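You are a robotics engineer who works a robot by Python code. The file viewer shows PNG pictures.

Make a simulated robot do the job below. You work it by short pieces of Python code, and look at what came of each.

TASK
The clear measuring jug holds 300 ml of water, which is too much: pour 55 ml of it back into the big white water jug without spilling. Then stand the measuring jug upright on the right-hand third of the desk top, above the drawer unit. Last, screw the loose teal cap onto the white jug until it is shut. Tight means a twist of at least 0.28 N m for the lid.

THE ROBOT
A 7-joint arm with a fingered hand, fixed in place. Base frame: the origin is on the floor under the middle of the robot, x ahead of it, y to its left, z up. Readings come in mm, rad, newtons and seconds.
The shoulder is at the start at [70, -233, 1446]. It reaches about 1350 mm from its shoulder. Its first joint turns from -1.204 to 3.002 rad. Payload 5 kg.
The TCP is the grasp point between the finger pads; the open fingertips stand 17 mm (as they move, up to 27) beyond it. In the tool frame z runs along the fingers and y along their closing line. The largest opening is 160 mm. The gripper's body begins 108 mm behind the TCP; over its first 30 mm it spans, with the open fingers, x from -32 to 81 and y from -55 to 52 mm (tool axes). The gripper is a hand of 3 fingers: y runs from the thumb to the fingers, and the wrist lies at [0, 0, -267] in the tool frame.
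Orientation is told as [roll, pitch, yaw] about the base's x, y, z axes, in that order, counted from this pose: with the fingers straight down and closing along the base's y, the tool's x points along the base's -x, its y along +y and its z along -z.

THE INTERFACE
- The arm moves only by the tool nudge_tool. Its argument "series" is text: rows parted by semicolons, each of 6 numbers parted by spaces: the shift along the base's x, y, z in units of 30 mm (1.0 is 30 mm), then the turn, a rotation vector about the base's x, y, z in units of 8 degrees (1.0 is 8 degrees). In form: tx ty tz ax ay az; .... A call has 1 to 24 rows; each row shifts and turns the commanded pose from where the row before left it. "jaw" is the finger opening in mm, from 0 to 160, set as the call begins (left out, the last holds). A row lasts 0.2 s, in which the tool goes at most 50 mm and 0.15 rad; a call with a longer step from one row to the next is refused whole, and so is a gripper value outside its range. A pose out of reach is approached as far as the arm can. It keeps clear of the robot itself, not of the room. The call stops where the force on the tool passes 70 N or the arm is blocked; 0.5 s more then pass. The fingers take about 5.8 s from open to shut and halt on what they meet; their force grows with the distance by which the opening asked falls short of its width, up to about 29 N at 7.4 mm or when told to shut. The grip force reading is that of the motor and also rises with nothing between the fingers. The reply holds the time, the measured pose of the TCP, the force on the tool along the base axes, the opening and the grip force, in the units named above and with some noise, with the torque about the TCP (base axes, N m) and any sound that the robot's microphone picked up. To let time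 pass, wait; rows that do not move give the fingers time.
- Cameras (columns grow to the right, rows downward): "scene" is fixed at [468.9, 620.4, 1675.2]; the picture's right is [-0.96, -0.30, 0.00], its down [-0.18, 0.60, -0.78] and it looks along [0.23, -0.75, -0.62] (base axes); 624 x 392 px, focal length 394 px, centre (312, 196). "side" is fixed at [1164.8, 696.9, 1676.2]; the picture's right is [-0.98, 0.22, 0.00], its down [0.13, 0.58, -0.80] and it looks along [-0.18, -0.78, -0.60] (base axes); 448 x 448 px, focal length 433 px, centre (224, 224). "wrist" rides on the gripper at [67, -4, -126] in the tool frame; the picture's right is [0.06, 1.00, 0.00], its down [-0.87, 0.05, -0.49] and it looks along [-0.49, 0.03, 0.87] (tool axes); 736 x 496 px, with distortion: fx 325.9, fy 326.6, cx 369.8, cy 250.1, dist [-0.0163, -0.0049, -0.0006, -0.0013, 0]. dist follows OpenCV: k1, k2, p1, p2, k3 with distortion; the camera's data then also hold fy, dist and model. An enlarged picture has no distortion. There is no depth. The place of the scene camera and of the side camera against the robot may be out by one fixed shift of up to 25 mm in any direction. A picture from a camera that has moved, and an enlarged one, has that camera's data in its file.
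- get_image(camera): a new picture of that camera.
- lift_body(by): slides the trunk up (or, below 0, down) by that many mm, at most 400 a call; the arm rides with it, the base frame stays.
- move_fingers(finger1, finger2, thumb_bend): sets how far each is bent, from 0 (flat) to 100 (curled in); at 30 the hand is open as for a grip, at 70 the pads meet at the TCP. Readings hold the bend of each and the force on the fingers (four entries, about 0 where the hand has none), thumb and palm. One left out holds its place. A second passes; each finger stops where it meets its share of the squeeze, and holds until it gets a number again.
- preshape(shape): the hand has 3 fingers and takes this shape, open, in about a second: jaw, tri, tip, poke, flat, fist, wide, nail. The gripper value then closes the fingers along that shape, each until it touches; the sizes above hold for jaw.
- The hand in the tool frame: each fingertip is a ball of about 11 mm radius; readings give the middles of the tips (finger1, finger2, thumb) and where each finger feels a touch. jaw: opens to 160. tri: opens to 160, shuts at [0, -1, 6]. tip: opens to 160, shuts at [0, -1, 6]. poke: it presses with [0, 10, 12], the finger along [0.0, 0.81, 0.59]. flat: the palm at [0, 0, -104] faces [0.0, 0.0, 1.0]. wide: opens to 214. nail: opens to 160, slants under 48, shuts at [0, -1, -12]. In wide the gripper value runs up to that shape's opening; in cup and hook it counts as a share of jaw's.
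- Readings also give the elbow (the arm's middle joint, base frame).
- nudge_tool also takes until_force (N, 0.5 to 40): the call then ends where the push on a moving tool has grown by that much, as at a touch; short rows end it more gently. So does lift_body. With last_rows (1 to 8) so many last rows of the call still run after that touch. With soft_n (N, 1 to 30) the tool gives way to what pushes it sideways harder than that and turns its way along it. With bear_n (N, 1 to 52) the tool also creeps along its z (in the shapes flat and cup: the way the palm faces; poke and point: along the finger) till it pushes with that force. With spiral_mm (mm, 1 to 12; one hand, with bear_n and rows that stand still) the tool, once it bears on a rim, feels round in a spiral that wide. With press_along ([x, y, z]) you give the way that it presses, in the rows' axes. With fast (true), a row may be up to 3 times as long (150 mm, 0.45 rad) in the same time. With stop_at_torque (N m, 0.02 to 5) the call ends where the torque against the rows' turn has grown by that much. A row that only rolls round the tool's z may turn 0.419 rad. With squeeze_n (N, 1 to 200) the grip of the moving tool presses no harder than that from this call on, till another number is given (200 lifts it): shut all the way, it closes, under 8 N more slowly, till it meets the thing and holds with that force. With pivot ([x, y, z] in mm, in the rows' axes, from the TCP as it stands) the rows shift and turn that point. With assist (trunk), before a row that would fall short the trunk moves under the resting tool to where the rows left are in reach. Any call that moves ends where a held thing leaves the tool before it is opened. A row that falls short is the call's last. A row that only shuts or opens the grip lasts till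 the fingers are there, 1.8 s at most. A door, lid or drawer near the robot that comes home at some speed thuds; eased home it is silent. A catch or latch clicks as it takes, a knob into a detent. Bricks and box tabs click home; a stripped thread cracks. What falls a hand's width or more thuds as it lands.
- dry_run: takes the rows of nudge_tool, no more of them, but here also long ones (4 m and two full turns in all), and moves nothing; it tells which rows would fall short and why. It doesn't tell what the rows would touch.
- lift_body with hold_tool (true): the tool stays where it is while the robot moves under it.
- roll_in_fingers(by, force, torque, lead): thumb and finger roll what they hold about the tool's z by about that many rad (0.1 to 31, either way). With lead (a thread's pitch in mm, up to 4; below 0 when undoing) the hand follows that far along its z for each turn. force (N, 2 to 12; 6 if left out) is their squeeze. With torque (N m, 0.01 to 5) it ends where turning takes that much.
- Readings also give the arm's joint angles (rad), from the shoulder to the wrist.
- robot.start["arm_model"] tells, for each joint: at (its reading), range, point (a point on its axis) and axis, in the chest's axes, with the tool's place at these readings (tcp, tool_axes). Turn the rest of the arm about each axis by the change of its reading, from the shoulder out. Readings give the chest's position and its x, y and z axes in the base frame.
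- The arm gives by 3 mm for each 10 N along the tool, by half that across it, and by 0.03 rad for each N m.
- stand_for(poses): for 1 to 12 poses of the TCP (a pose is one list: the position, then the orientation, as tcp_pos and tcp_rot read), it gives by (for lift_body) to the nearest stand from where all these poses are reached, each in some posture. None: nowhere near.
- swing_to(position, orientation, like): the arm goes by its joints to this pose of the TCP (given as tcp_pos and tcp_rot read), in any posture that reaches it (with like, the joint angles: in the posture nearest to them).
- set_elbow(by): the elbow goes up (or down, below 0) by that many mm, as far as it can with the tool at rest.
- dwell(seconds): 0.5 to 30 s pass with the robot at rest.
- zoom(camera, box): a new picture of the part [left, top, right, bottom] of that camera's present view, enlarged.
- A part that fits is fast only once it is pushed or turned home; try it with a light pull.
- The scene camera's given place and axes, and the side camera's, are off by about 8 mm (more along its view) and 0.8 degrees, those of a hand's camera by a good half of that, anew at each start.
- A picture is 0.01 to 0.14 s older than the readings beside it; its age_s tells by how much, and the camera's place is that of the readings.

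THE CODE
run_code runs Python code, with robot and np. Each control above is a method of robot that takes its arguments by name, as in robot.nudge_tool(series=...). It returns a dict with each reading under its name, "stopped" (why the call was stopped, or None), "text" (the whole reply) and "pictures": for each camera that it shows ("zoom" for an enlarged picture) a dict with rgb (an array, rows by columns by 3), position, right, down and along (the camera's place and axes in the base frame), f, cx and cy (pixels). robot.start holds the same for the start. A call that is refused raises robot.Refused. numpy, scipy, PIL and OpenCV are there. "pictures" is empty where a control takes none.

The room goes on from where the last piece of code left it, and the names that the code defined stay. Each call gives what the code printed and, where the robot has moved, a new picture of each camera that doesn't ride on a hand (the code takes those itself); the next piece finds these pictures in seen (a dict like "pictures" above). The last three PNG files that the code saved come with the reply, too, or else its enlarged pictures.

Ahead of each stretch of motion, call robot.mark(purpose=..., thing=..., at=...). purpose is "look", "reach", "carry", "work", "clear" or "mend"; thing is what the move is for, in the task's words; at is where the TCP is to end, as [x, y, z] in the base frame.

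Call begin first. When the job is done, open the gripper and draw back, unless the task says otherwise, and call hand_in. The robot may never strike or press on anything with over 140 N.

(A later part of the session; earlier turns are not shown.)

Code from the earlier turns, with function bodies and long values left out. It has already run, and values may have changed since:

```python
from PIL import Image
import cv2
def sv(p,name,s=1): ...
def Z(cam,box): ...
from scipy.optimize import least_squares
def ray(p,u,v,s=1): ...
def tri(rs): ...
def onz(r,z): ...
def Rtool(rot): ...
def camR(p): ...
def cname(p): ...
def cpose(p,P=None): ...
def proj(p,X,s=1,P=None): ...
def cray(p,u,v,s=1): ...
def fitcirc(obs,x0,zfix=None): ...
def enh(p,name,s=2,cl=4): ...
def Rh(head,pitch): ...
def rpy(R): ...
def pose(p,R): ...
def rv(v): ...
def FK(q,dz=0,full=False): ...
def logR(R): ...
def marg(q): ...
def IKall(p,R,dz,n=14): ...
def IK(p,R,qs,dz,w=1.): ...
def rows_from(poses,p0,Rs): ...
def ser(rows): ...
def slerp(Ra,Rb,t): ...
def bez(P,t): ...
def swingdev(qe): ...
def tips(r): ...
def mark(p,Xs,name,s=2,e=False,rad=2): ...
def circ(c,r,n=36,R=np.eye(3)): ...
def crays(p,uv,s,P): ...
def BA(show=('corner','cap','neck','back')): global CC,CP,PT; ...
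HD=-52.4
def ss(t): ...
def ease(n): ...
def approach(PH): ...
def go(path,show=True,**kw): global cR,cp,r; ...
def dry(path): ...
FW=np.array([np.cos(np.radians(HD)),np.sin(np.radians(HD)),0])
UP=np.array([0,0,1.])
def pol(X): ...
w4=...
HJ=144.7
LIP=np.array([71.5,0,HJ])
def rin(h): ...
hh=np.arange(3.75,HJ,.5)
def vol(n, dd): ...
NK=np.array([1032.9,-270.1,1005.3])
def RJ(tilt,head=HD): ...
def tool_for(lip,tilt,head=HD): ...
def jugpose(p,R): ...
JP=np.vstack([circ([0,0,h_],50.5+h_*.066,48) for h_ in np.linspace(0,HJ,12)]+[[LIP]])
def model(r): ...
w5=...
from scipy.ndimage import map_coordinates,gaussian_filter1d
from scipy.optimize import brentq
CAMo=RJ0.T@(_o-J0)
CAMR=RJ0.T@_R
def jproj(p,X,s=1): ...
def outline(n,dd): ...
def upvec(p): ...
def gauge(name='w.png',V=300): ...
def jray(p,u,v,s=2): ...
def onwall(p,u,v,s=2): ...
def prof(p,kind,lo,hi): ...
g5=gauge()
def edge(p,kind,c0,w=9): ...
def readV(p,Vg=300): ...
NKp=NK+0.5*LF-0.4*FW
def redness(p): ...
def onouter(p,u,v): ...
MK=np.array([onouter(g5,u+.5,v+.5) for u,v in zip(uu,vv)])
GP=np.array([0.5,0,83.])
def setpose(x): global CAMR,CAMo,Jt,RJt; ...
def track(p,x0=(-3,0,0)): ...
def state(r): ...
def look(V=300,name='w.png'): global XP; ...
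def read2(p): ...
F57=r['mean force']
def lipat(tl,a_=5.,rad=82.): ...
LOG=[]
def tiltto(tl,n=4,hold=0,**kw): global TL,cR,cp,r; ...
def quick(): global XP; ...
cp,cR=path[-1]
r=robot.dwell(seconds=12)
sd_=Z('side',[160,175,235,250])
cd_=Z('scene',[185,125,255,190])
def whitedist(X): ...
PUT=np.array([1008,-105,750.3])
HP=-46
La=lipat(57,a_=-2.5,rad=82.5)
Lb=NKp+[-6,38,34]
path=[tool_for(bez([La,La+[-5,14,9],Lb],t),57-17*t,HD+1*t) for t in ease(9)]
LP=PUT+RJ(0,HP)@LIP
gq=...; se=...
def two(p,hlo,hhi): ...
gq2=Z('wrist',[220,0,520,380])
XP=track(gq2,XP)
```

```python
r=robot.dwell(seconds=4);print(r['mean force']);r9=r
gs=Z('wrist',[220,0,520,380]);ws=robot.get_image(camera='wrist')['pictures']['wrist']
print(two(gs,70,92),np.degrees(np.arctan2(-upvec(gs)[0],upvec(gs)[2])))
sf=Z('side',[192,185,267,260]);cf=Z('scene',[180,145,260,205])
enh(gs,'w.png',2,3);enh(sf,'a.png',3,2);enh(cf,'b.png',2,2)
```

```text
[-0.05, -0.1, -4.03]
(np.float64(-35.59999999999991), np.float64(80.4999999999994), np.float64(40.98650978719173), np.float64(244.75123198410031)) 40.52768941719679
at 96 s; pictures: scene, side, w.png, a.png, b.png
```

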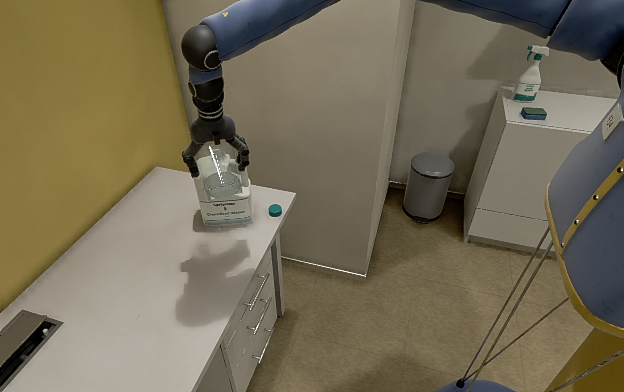

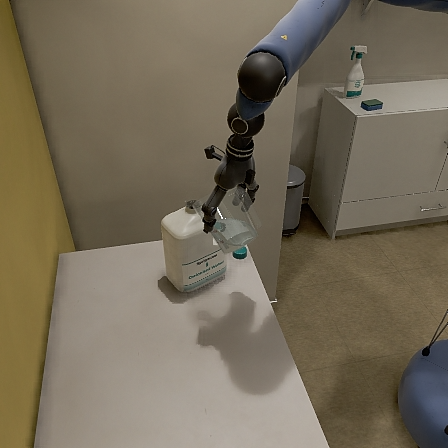

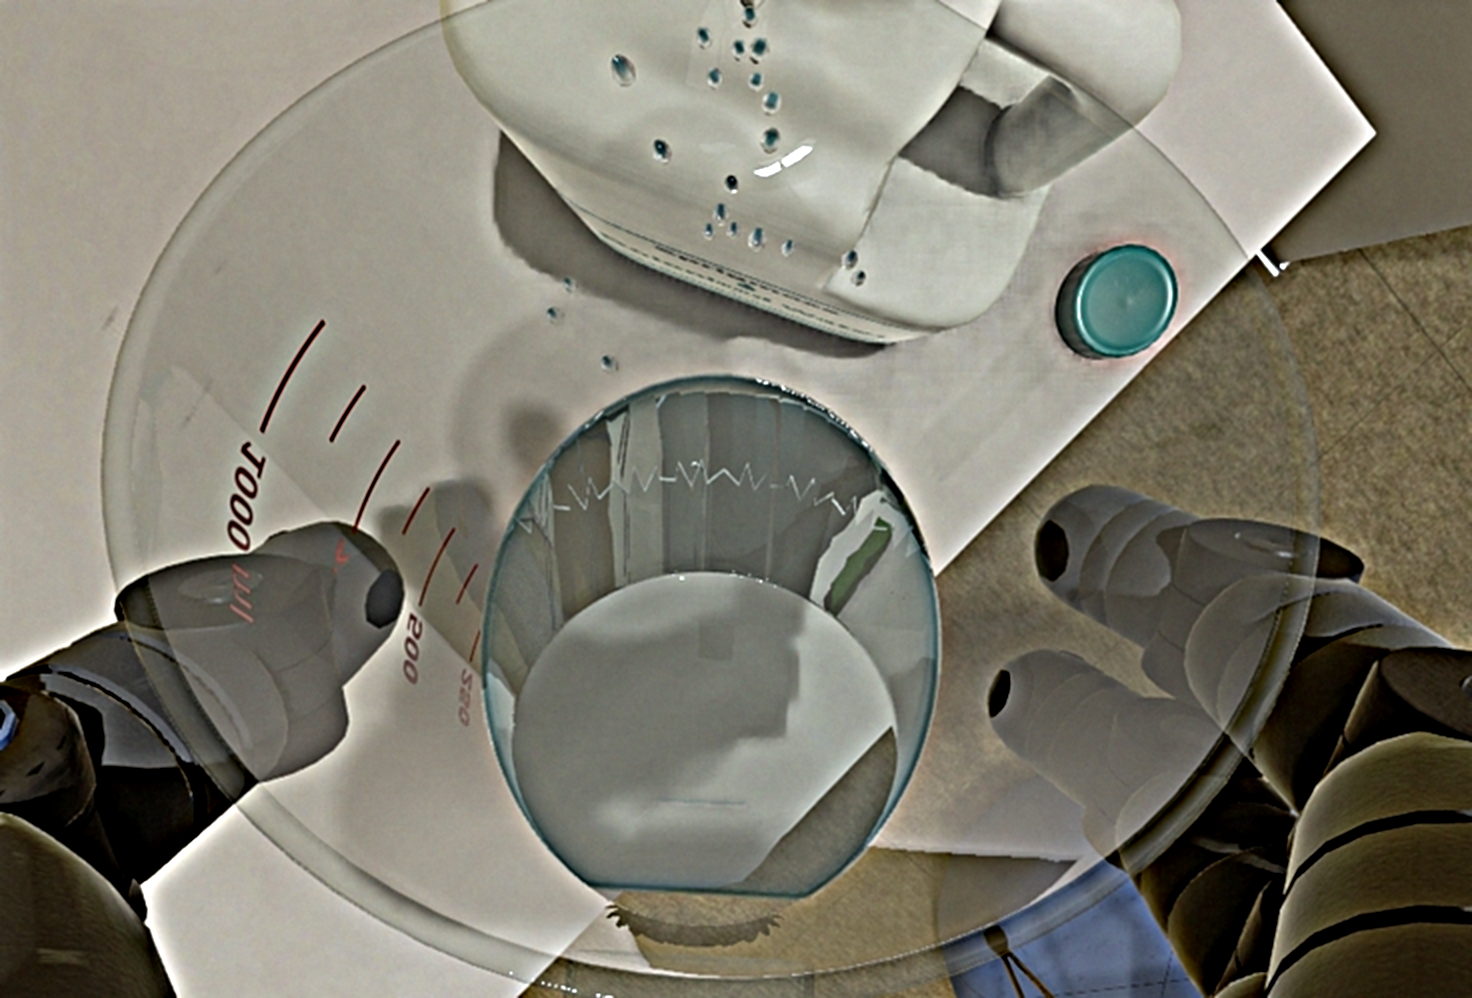

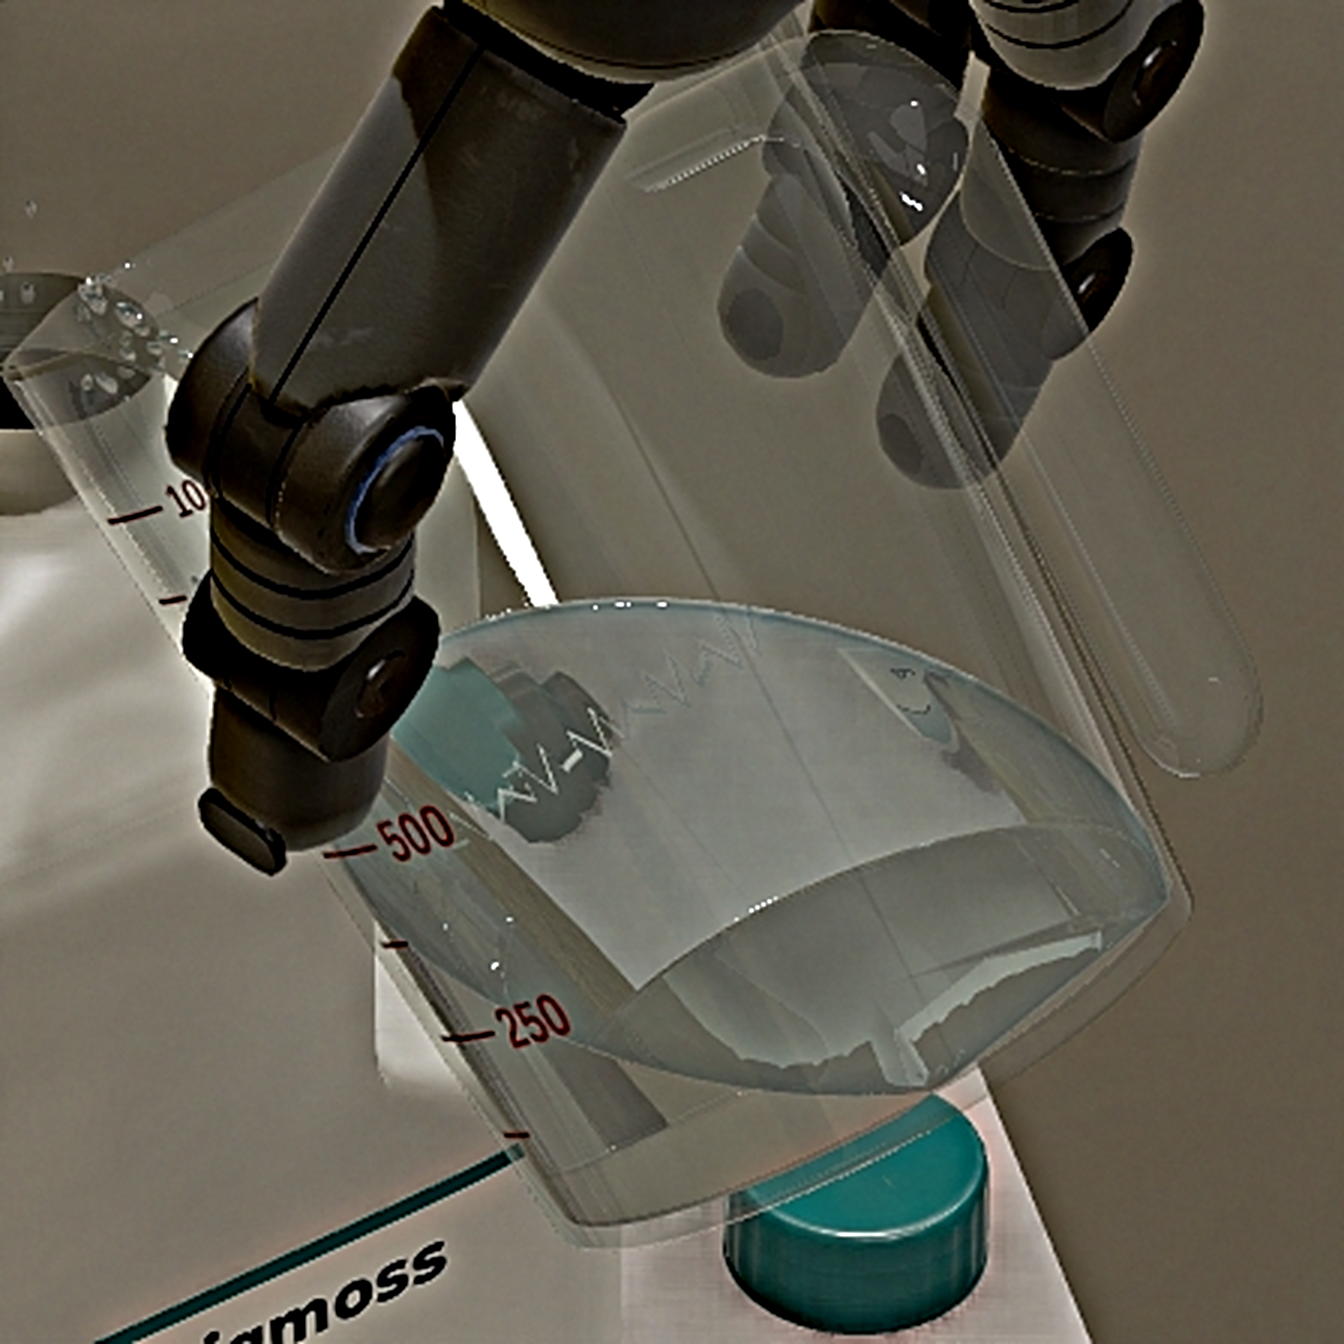

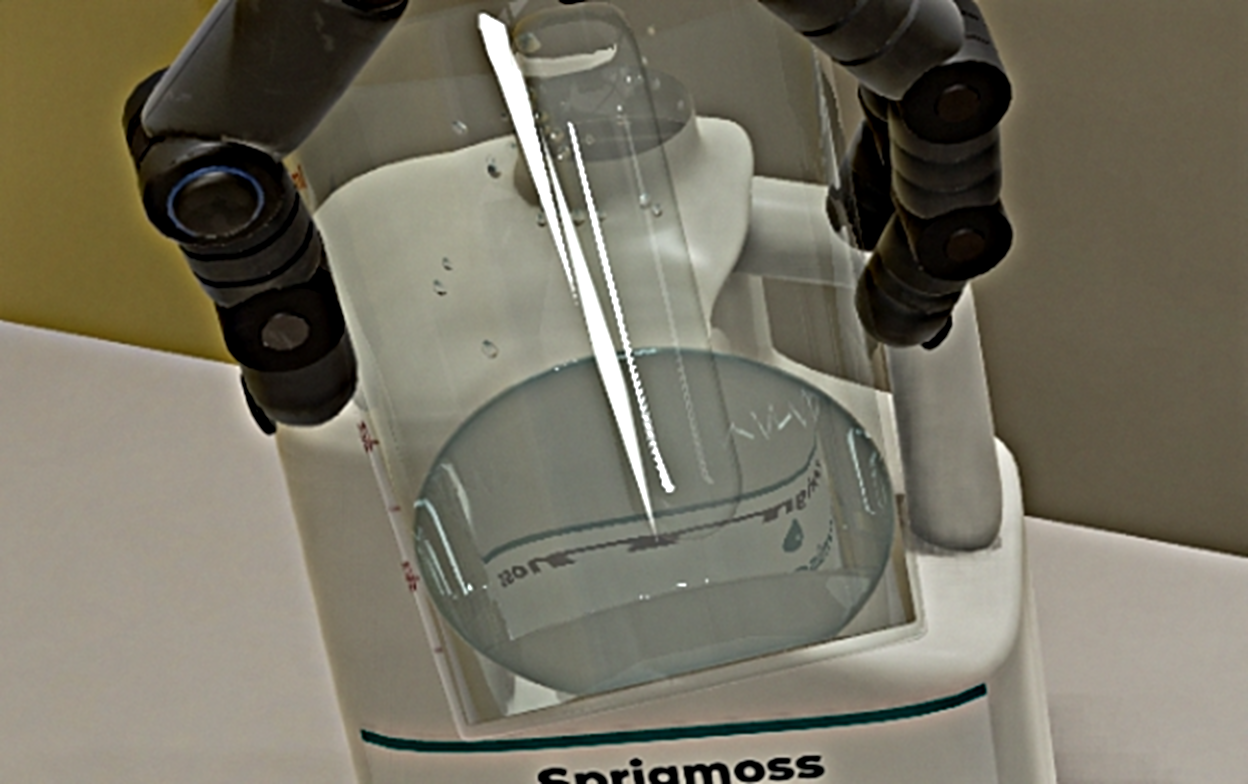

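```python
def remap_to(src,like):
    H_,W_=like['rgb'].shape[:2];u,v=np.meshgrid(np.arange(W_)+.5,np.arange(H_)+.5)
    x=(u-like['cx'])/like['f'];y=(v-like['cy'])/like['f'];k1_,k2_,p1,p2,_=src['dist'];r2=x*x+y*y;m=1+k1_*r2+k2_*r2*r2
    xd,yd=x*m+2*p1*x*y+p2*(r2+2*x*x),y*m+p1*(r2+2*y*y)+2*p2*x*y
    q=dict(like);q['rgb']=cv2.remap(src['rgb'],(src['cx']+src['f']*xd-.5).astype(np.float32),(src['cy']+src['fy']*yd-.5).astype(np.float32),cv2.INTER_CUBIC)
    for k in('position','right','down','along'):q[k]=src[k]
    q.pop('_R',None);return q
g4=remap_to(w4,g5);g5r=remap_to(w5,g5);gsr=remap_to(ws,g5)
def samp(I,uv):return map_coordinates(I,[uv[...,1]-.5,uv[...,0]-.5],order=1,mode='nearest')
def extract(p,V,x0):
    x=track(p,x0);n=upvec(p);n=n if abs(n[0])>.05 else np.array([-1e-4,0,1.]);dd=brentq(lambda x:vol(n,x)-V,-80,150)
    I=p['rgb'].astype(float);E={}
    th=np.radians(np.arange(-180,180,3.));k=n[0]*np.cos(th)+n[1]*np.sin(th);h_=(dd-k*rin(0))/(n[2]+k*.0665)
    uv=jproj(p,np.c_[rin(h_)*np.cos(th),rin(h_)*np.sin(th),h_]);tg=np.roll(uv,-1,0)-np.roll(uv,1,0);nr=np.c_[tg[:,1],-tg[:,0]];nr/=np.linalg.norm(nr,axis=1)[:,None]
    nr*=np.sign(((uv-uv.mean(0))*nr).sum(1))[:,None];ok=(h_>7)&(np.abs(th)<2.2);uv,nr=uv[ok],nr[ok];kind=np.zeros(len(uv))
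    if abs(n[0])>.05:
        y=np.linspace(-24,24,17);f2=jproj(p,np.c_[(dd-n[2]*3.5-n[1]*y)/n[0],y,0*y+3.5]);uv=np.vstack([uv,f2]);nr=np.vstack([nr,np.tile([0,1.],(17,1))]);kind=np.r_[kind,np.ones(17)]
    s_=np.arange(-9,9,.1);S=uv[:,None]+s_[None,:,None]*nr[:,None]
    Rr=np.log(samp(I[...,0],S));Bb=np.log(samp(I[...,2],S))
    sc=np.gradient(gaussian_filter1d(Rr+1.0*(Rr-Bb),4,axis=1),axis=1);j=sc.argmax(1);W=uv+s_[j][:,None]*nr
    E['wall']=W[kind==0];E['floor']=W[kind==1]
    th=np.radians(np.r_[np.arange(50,106,2.),np.arange(-106,-49,2.),np.arange(142,170,2.),np.arange(-170,-152,2.)])
    f=lambda th:jproj(p,np.c_[59.6*np.cos(th),59.6*np.sin(th),0*th+HJ]);uv=f(th);tg=f(th+.01)-f(th-.01);nr=np.c_[tg[:,1],-tg[:,0]];nr/=np.linalg.norm(nr,axis=1)[:,None];nr*=np.sign(((uv-[356,230])*nr).sum(1))[:,None]
    k=np.abs(th)<2;uv,nr=uv[k],nr[k];s_=np.arange(-6,8,.1);S=uv[:,None]+s_[None,:,None]*nr[:,None];tn=np.c_[-nr[:,1],nr[:,0]]
    G_=np.log(np.mean([samp(I.mean(2),S+a_*tn[:,None]) for a_ in range(-4,5)],0));sc=np.abs(np.gradient(gaussian_filter1d(G_,4,axis=1),axis=1));E['rim']=uv+s_[sc.argmax(1)][:,None]*nr
    rd=redness(p);vv,uu=np.nonzero(rd>.035);k=(uu>100)&(uu<245)&(vv>140)&(vv<350);vv,uu=vv[k],uu[k]
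    Xs=np.array([onouter(p,u+.5,v+.5) for u,v in zip(uu,vv)]);az=np.degrees(np.arctan2(Xs[:,1],Xs[:,0]));E['mk']={}
    for Vm in (1000,875,750,625,500,375):
        hm=brentq(lambda z:np.pi*(rin(z)**3-rin(3.5)**3)/3/.0665/1000-Vm,4,150);k=(np.abs(Xs[:,2]-hm)<5)&(az>55)&(az<AZE)
        if k.sum()>5:
            w_=rd[vv[k],uu[k]];P_=np.c_[uu[k],vv[k]]+.5;c_=np.average(P_,0,w_);E['mk'][Vm]=c_
            if p is g5:print(Vm,round(hm,1),np.average(Xs[k,2],0,w_).round(1),az[k].min().round(1),az[k].max().round(1))
    E['cam']=(CAMo.copy(),CAMR.copy());E['n']=n;E['p']=p;return E
setpose([0,0,0]);az=np.degrees(np.arctan2(MK[:,1],MK[:,0]));print(np.sort(az[MK[:,2]>112]).round(0))
AZE=79
EX=[extract(g4,300,(0,0,0)),extract(g5,295,(0,0,0)),extract(gs,245,XP),extract(g5r,295,(0,0,0)),extract(gsr,245,XP)]
ims=[]
for E in EX[:3]:
    im=np.ascontiguousarray(cv2.resize(E['p']['rgb'],None,fx=2,fy=2,interpolation=cv2.INTER_CUBIC))
    for u,v in np.vstack([E['wall'],E['floor'],E['rim'],list(E['mk'].values())])*2:cv2.circle(im,(int(u),int(v)),1,(0,0,255),-1)
    ims.append(im)
for im,nm in zip(ims,'abw'):Image.fromarray(im).save(nm+'.png')
```

```text
[69. 69. 70. 70. 70. 70. 70. 70. 70. 70. 71. 71. 71. 71. 71. 71. 72. 72. 72. 72. 72. 72. 72. 73. 73. 73. 73. 73. 73. 73. 74. 74. 74. 74. 74. 74. 74.
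 75. 75. 75. 75. 75. 75. 76. 76. 76. 76. 76. 76. 76. 76. 77. 77. 77. 77. 77. 77. 77. 78. 78. 78. 78. 78. 78. 78. 79. 79. 79. 79. 79. 79. 80. 80. 80.
 80. 80. 80. 80. 80. 81. 81. 81. 81. 81. 81. 82. 82. 82. 82. 82. 82. 83. 83. 83. 83. 83. 83. 84. 84. 84. 84. 84. 84. 85. 85. 85. 85. 85. 85. 85. 86.
 86. 86. 86. 86. 87. 87. 90. 90. 91. 91. 91. 91. 91. 91. 91. 91. 91. 91. 91. 91. 91. 91. 91. 91. 91. 91. 91. 91. 91. 91. 91. 92. 94.]
1000 121.8 123.7 69.3 78.9
875 108.8 111.1 69.0 78.6
750 95.3 98.2 68.9 78.9
625 81.5 84.9 68.6 77.1
500 67.1 71.2 68.5 78.4
at 96 s; pictures: a.png, b.png, w.png
```

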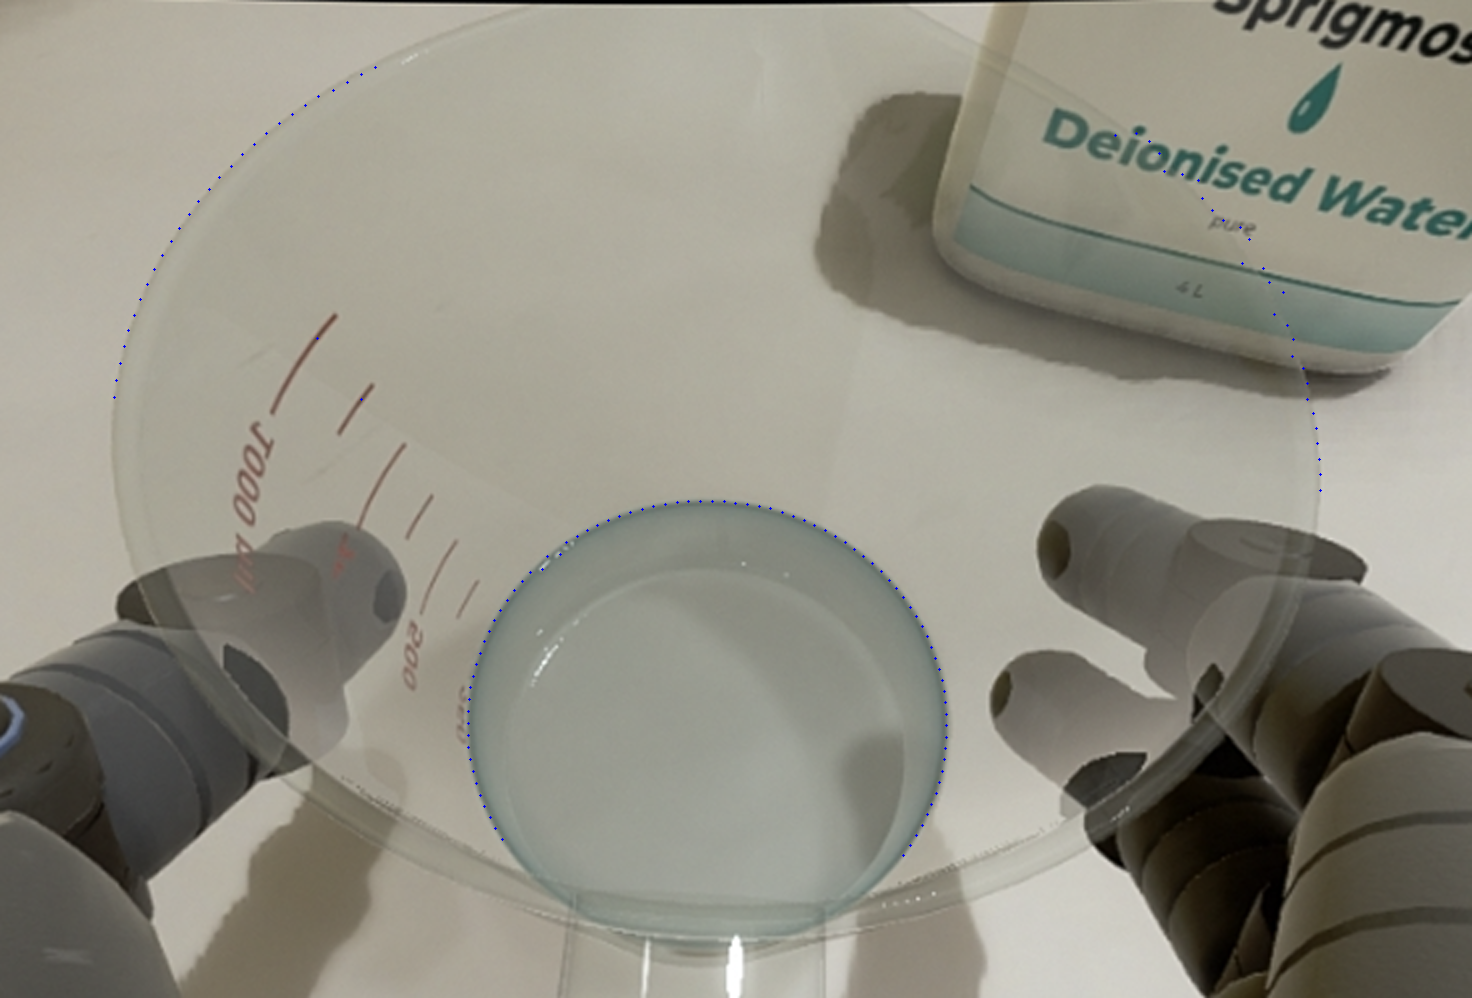

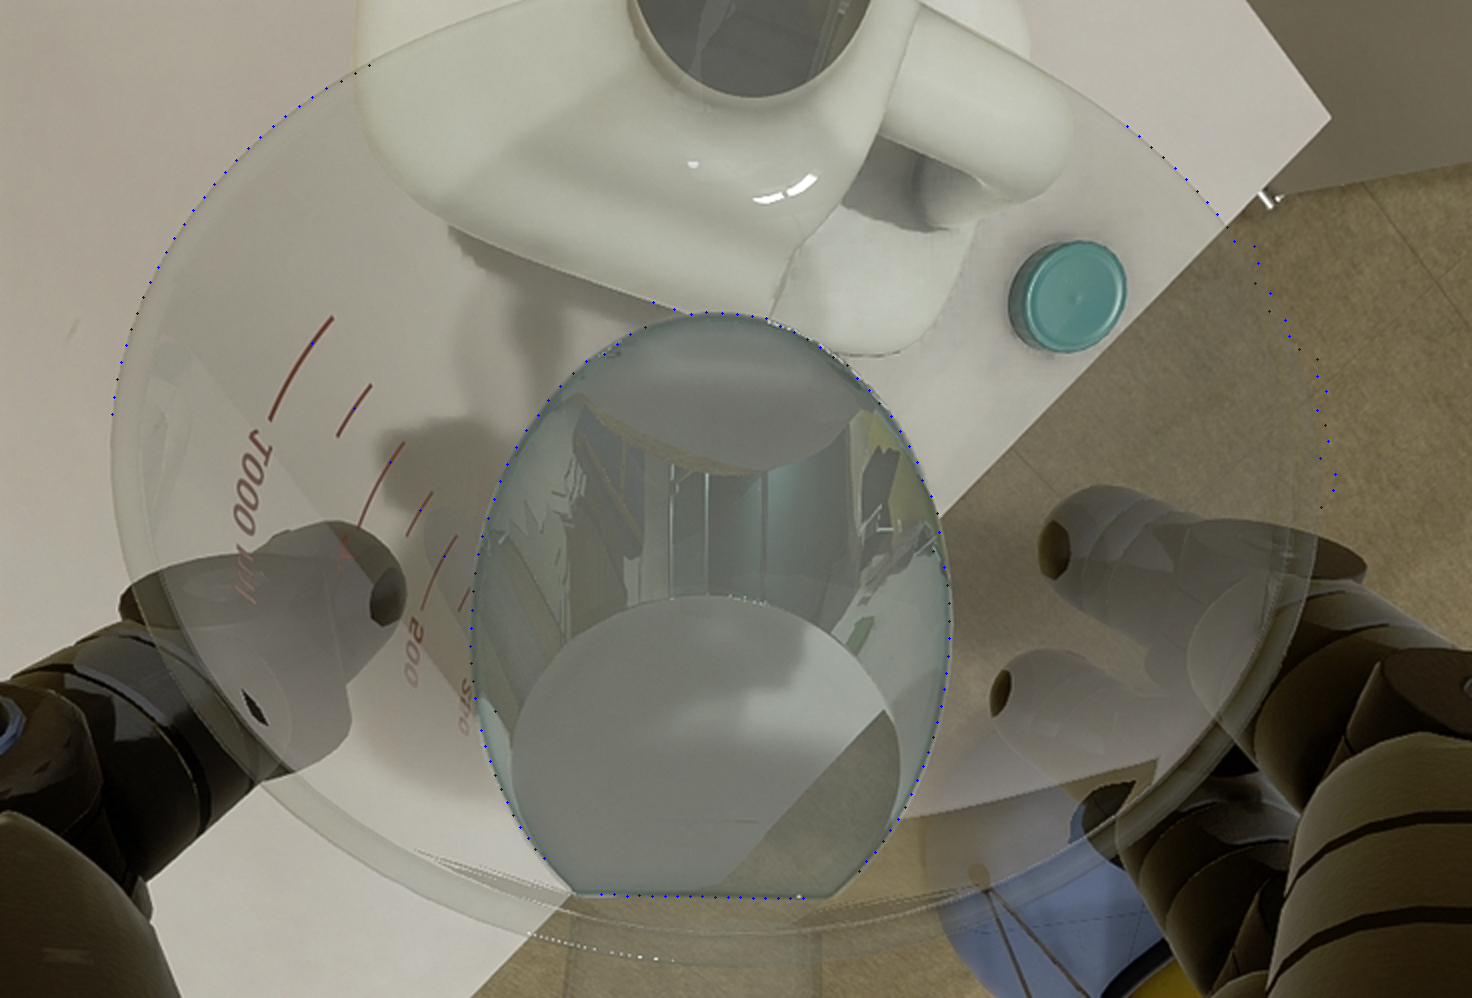

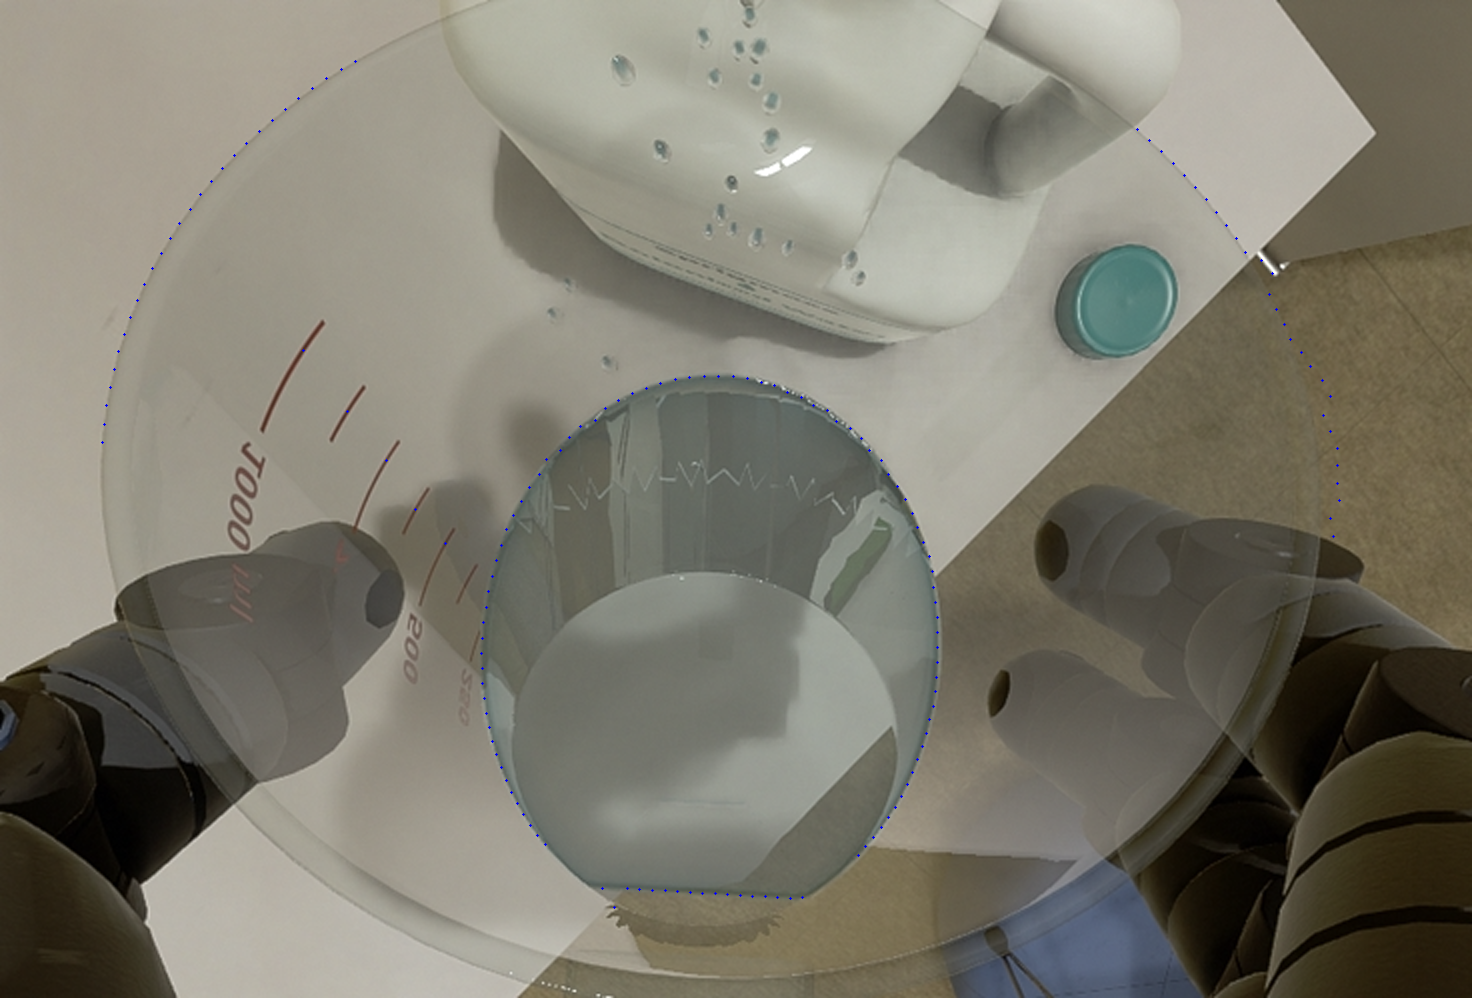

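```python
MKP=[[(335,315),(272,412),(373,384),(339,434),(405,444),(359,530),(432,495),(408,539),(457,540),(422,614)],
[(332,317),(270,420),(371,385),(338,436),(404,443),(359,528),(432,492),(407,536),(456,535),(422,609)],
[(323,322),(262,431),(364,387),(332,440),(399,441),(356,528),(428,488),(404,533),(454,529),(420,605)]]
def volg(n,dd,r0,sl):
    s_=np.hypot(n[0],n[1])+1e-9;rr=r0+sl*(hh-3.5);u=np.clip((dd-n[2]*hh)/s_/rr,-1,1)
    return (rr**2*(np.pi-np.arccos(u)+u*np.sqrt(1-u*u))).sum()*.5/1000
def hV(V,r0,sl):return 3.5+((r0**3+3*sl*V*1000/np.pi)**(1/3)-r0)/sl
def joint(Es,usemarks,tie=True):
    def res(x,vb=False):
        r0,sl,tk,Hr,Rr,a0,a1,a2,men,V5,V9,mo=x[:12];out=[]
        out+=[(r0-47.9)/.5,(sl-.0665)/.004,(tk-2.3)/.5,(Hr-144.5)/1,(Rr-59.6)/.5,men/1.,mo/(.2 if usemarks else 5),(V5-300)/(.5 if tie else 50)]
        for i,E in enumerate(Es):
            y=x[12+6*i:18+6*i];D=rv(np.radians(y[:3]));o=GP+D@(E['cam'][0]-GP)+y[3:];R=D@E['cam'][1];p=E['p']
            out+=list(y[:3]/1.5)+list(y[3:]/1.5)
            if i:out+=list((y-x[12:18])/.7)
            rays=lambda uv:np.c_[(uv[:,0]-p['cx'])/p['f'],(uv[:,1]-p['cy'])/p['f'],np.ones(len(uv))]@R.T
            if i==0:n=np.array([0,0,1.]);dd=hV(300,r0,sl);out+=list(np.degrees((R@cpose(p)[1].T@UP)[:2])/.3)
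            else:
                z=x[30+2*(i-1):32+2*(i-1)];n=rv(np.radians([z[0],z[1],0]))@R@cpose(p)[1].T@UP;out+=list(z/(1.5 if i==1 else .3))
                dd=brentq(lambda d_:volg(n,d_,r0,sl)-(V5,V9)[i-1],-80,150)
            dd+=men
            Dw=rays(E['wall']);X=o+Dw*((dd-n@o)/(Dw@n))[:,None];e1=np.hypot(X[:,0],X[:,1])-r0-sl*(X[:,2]-3.5);out+=list(e1/.35)
            e2=np.zeros(1)
            if len(E['floor']):Dw=rays(E['floor']);X=o+Dw*((3.5-o[2])/Dw[:,2])[:,None];e2=X@n-dd;out+=list(e2/.35)
            rm=E['rim'];rm=rm[(rm[:,0]<300)|((rm[:,1]>195) if i==0 else (rm[:,1]<112))]
            Dw=rays(rm);X=o+Dw*((Hr-o[2])/Dw[:,2])[:,None];e3=np.hypot(X[:,0],X[:,1])-Rr;out+=list(e3/.25)
            hm=np.repeat([hV(V,r0,sl) for V in(1000,875,750,625,500)],2)+mo;azs=np.radians([a0,a1,a0,a2]*2+[a0,a1]);rr=r0+tk+sl*(hm-3.5)
            Y=(np.c_[rr*np.cos(azs),rr*np.sin(azs),hm]-o)@R;uv=np.c_[p['cx']+p['f']*Y[:,0]/Y[:,2],p['cy']+p['f']*Y[:,1]/Y[:,2]];e4=(uv-(np.array(MKP[i])+.5)/2).ravel();out+=list(e4/.5)
            if vb:print('  ',i,y,[round(float(np.median(np.abs(e))),2) for e in(e1,e2,e3,e4)])
        return np.array(out)
    so=least_squares(res,np.r_[47.9,.0665,2.3,144.5,59.6,69,87,79,0,300,245,0,np.zeros(22)],loss='soft_l1',x_scale='jac');res(so.x,True)
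    sd=np.sqrt(np.diag(np.linalg.inv(so.jac.T@so.jac)));print(so.x[:12].round(4).tolist(),so.x[30:],'sd V',sd[9:11],'cost',round(so.cost,1));return so
for um in (True,False):
    for tie in (True,False):so=joint(EX[:3],um,tie)
so=joint([EX[0],EX[3],EX[4]],True)
XP=track(gs,XP)
```

```text
0 [ 0.2   1.91  0.01 -1.8  -0.93 -0.11] [0.04, 0.0, 0.07, 0.24]
   1 [ 0.12  1.98 -0.06 -1.57 -0.84 -0.19] [0.08, 0.07, 0.03, 0.2]
   2 [ 0.    2.4   0.06 -1.61 -1.13  0.31] [0.09, 0.05, 0.03, 0.17]
[47.9788, 0.0666, 2.726, 144.5488, 59.8959, 68.0948, 85.5383, 77.9595, -0.1105, 300.0209, 249.336, 0.0519] [ 1.25  1.24 -0.06  0.08] sd V [0.49 0.98] cost 80.5
   0 [ 0.2   1.92  0.01 -1.8  -0.93 -0.14] [0.04, 0.0, 0.06, 0.24]
   1 [ 0.12  1.98 -0.06 -1.59 -0.84 -0.22] [0.08, 0.07, 0.03, 0.2]
   2 [ 0.    2.41  0.06 -1.62 -1.13  0.29] [0.09, 0.05, 0.03, 0.16]
[47.9862, 0.0665, 2.7152, 144.5137, 59.8995, 68.1071, 85.5534, 77.9731, -0.1548, 300.5099, 249.6892, 0.0478] [ 1.24  1.26 -0.06  0.1 ] sd V [2.42 1.98] cost 80.4
   0 [ 0.2   1.94  0.01 -1.86 -0.93  0.16] [0.05, 0.0, 0.06, 0.24]
   1 [ 0.13  2.   -0.06 -1.64 -0.84  0.08] [0.08, 0.06, 0.03, 0.19]
   2 [ 0.01  2.4   0.06 -1.69 -1.14  0.59] [0.09, 0.05, 0.03, 0.16]
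[48.0531, 0.0664, 2.509, 144.7513, 59.9541, 68.2406, 85.7145, 78.1205, 0.0171, 299.9877, 249.1364, 0.713] [ 1.24  1.23 -0.06  0.08] sd V [0.49 1.01] cost 80.0
   0 [ 0.2   1.94  0.01 -1.86 -0.93  0.19] [0.05, 0.0, 0.07, 0.24]
   1 [ 0.13  2.   -0.06 -1.64 -0.84  0.11] [0.08, 0.07, 0.03, 0.19]
   2 [ 0.01  2.4   0.06 -1.68 -1.14  0.63] [0.09, 0.05, 0.03, 0.16]
[48.052, 0.0664, 2.5051, 144.7851, 59.9546, 68.2398, 85.7134, 78.1196, 0.0534, 299.6575, 248.889, 0.7494] [ 1.24  1.21 -0.06  0.07] sd V [2.59 2.16] cost 80.0
   0 [ 0.2   1.93  0.02 -1.79 -0.93 -0.09] [0.04, 0.0, 0.06, 0.26]
   1 [ 0.12  1.98 -0.05 -1.54 -0.82 -0.19] [0.08, 0.07, 0.04, 0.21]
   2 [ 0.03  2.41  0.04 -1.69 -1.13  0.34] [0.08, 0.04, 0.03, 0.17]
[47.9805, 0.0665, 2.7526, 144.5902, 59.8796, 68.0808, 85.5195, 77.9434, -0.1039, 299.9948, 249.1389, 0.0529] [1.36 1.32 0.04 0.17] sd V [0.49 0.97] cost 73.1
at 96 s; pictures: none, as the robot has not moved
```

```python
AA=0.5
pa,Ra=cp.copy(),cR.copy();o,Rj=jugpose(pa,Ra);Lb=o+Rj@LIP;tl0=np.degrees(np.arccos(Rj[2,2]));Lc=lipat(62,a_=AA,rad=81.5)
path=[tool_for(bez([Lb,Lc+[-5,14,10],Lc],t),tl0+(62-tl0)*t,HD+1*(1-t)) for t in ease(16)]
print([round((jugpose(*q)[1].T@(NK-21*FW-jugpose(*q)[0]))[0]) for q in path])
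robot.mark(purpose='work',thing='pour 55 ml from the measuring jug into the white water jug',at=tool_for(lipat(64.6,a_=AA),64.6)[0].round().tolist())
go(path+[path[-1]]*4,show=False);TL=62;print(r['t'],r['mean force'])
m0=quick();r=robot.dwell(seconds=.8);m1=quick();state(r)
sv(LOG[-1][2],'w.png',2);enh(Z('side',[160,175,235,250]),'a.png',2,2);
```

```text
[103, 102, 101, 99, 98, 96, 94, 92, 90, 88, 86, 85, 84, 83, 82, 82]
err [1.75 0.16 1.58] [ 0.01  0.09 -0.  ] stopped None
99.7 [-0.16, -0.11, -3.9]
    [-2.85 -0.21  0.67] [61.67, -7.2, 116.9, 221.49, 207.47]
    [-2.86 -0.21  0.67] [61.66, -7.3, 116.9, 222.29, 207.66]
lip rel neck (fw,left,up) [ 0.62  0.09 23.95] neck rim in jug frame [ 82.59  -0.57 114.69]
at 101 s; pictures: scene, side, w.png, a.png
```

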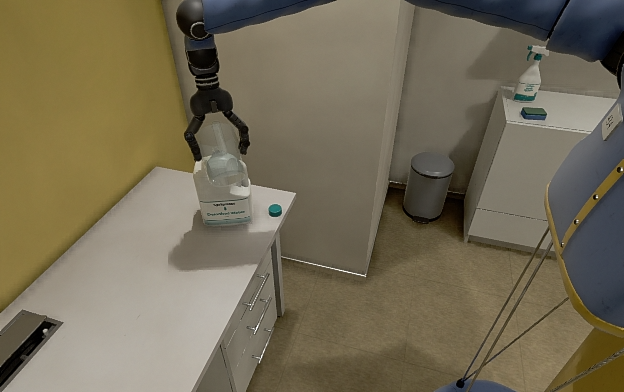

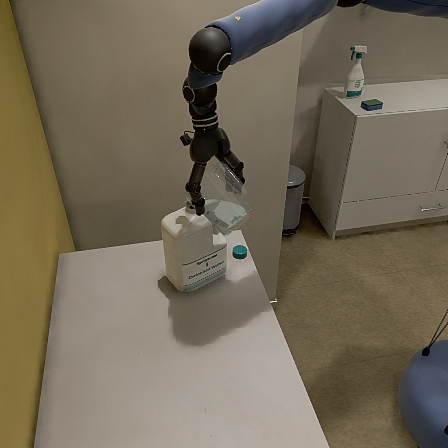

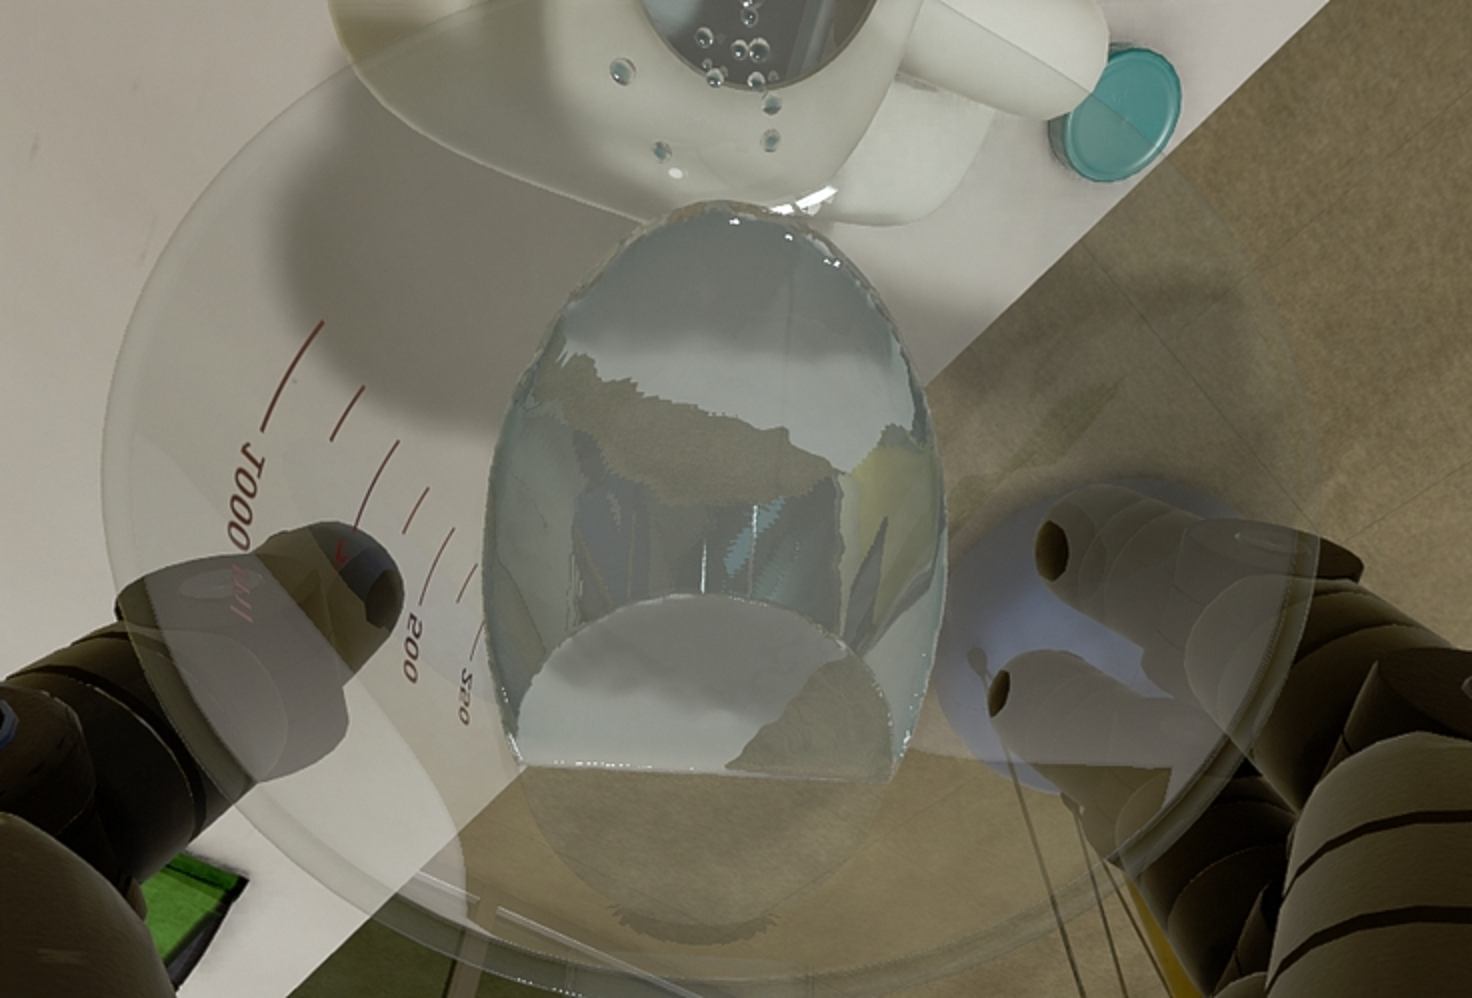

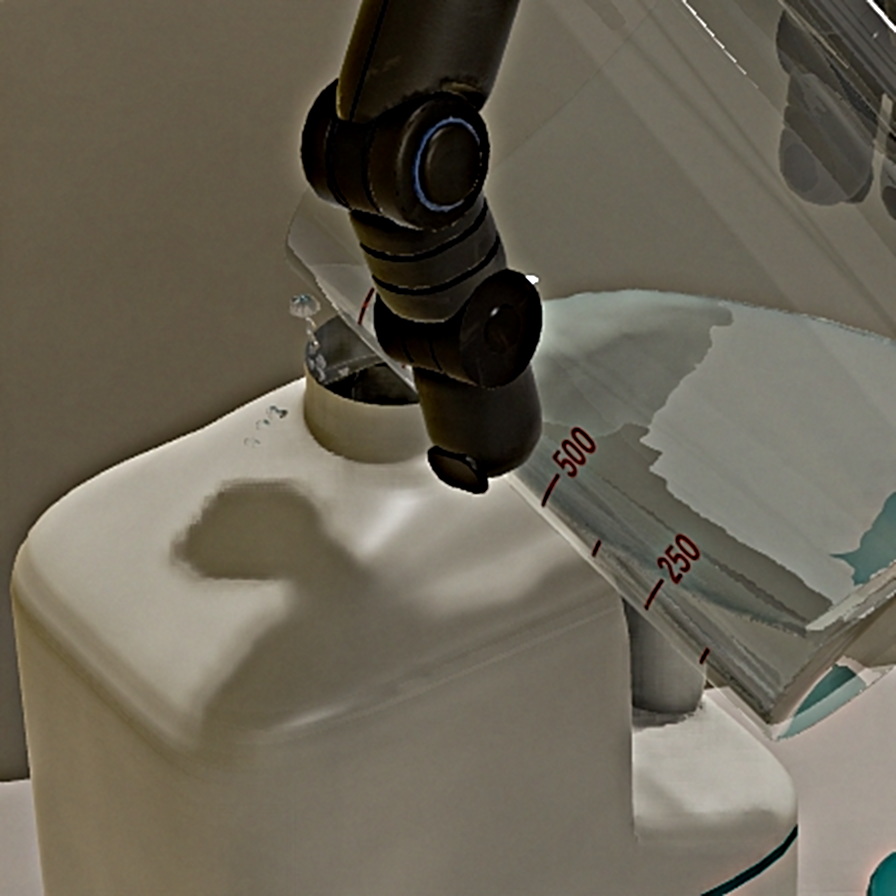

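```python
tiltto(64.7,7,1,a_=2.2,rad=81.)
hist=[];SS=[]
for i in range(14):
    m_=quick();hist.append(m_[3])
    if m_[3]<=216.2 and (i>0) and (np.mean(hist[-2:])<217.3):break
    if i in(2,5):SS.append(Z('side',[165,175,240,250]))
    if i in(3,6,9) and m_[3]>217.5:tiltto(TL+.3,1,a_=2.2,rad=81.)
    else:r=robot.dwell(seconds=.5);print(r['t'])
state(r)
path=[tool_for(lipat(tl,a_=1.,rad=82.),tl) for tl in (63,60.5,58.5,57.5,57,57,57,57,57)]
r=robot.nudge_tool(series=ser(rows_from(path,cp,cR)));cp,cR=path[-1];TL=57;print(r['t'],r['ft_force'],r.get('mean force'))
SS.append(Z('side',[165,175,240,250]))
gp=look(215);state(r)
Image.fromarray(np.hstack([enh(s_,None,3,2)[250:800,250:850] for s_ in SS])).save('b.png')
```

```text
t 102.8 F [-0.7, 0.1, -4.9] None None []
    [-2.87 -0.2   0.67] [64.32, -3.8, 111.1, 218.06, 153.1]
103.7
    [-2.85 -0.21  0.67] [64.34, -3.6, 123.3, 216.28, 197.68]
104.6
    [-2.89 -0.2   0.67] [64.31, -3.4, 123.1, 213.91, 197.35]
lip rel neck (fw,left,up) [-2.7  -0.62 20.29] neck rim in jug frame [ 82.03   0.1  119.78]
106.9 [0.5, 0.0, -2.7] [-0.05, -0.15, -3.86]
[-2.92 -0.16  0.65] [57.0, -11.6, 104.8, 213.97, 210.11]
lip rel neck (fw,left,up) [-3.6   0.87 25.05] neck rim in jug frame [ 83.31  -1.28 116.82]
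at 107 s; pictures: scene, side, w.png, b.png
```

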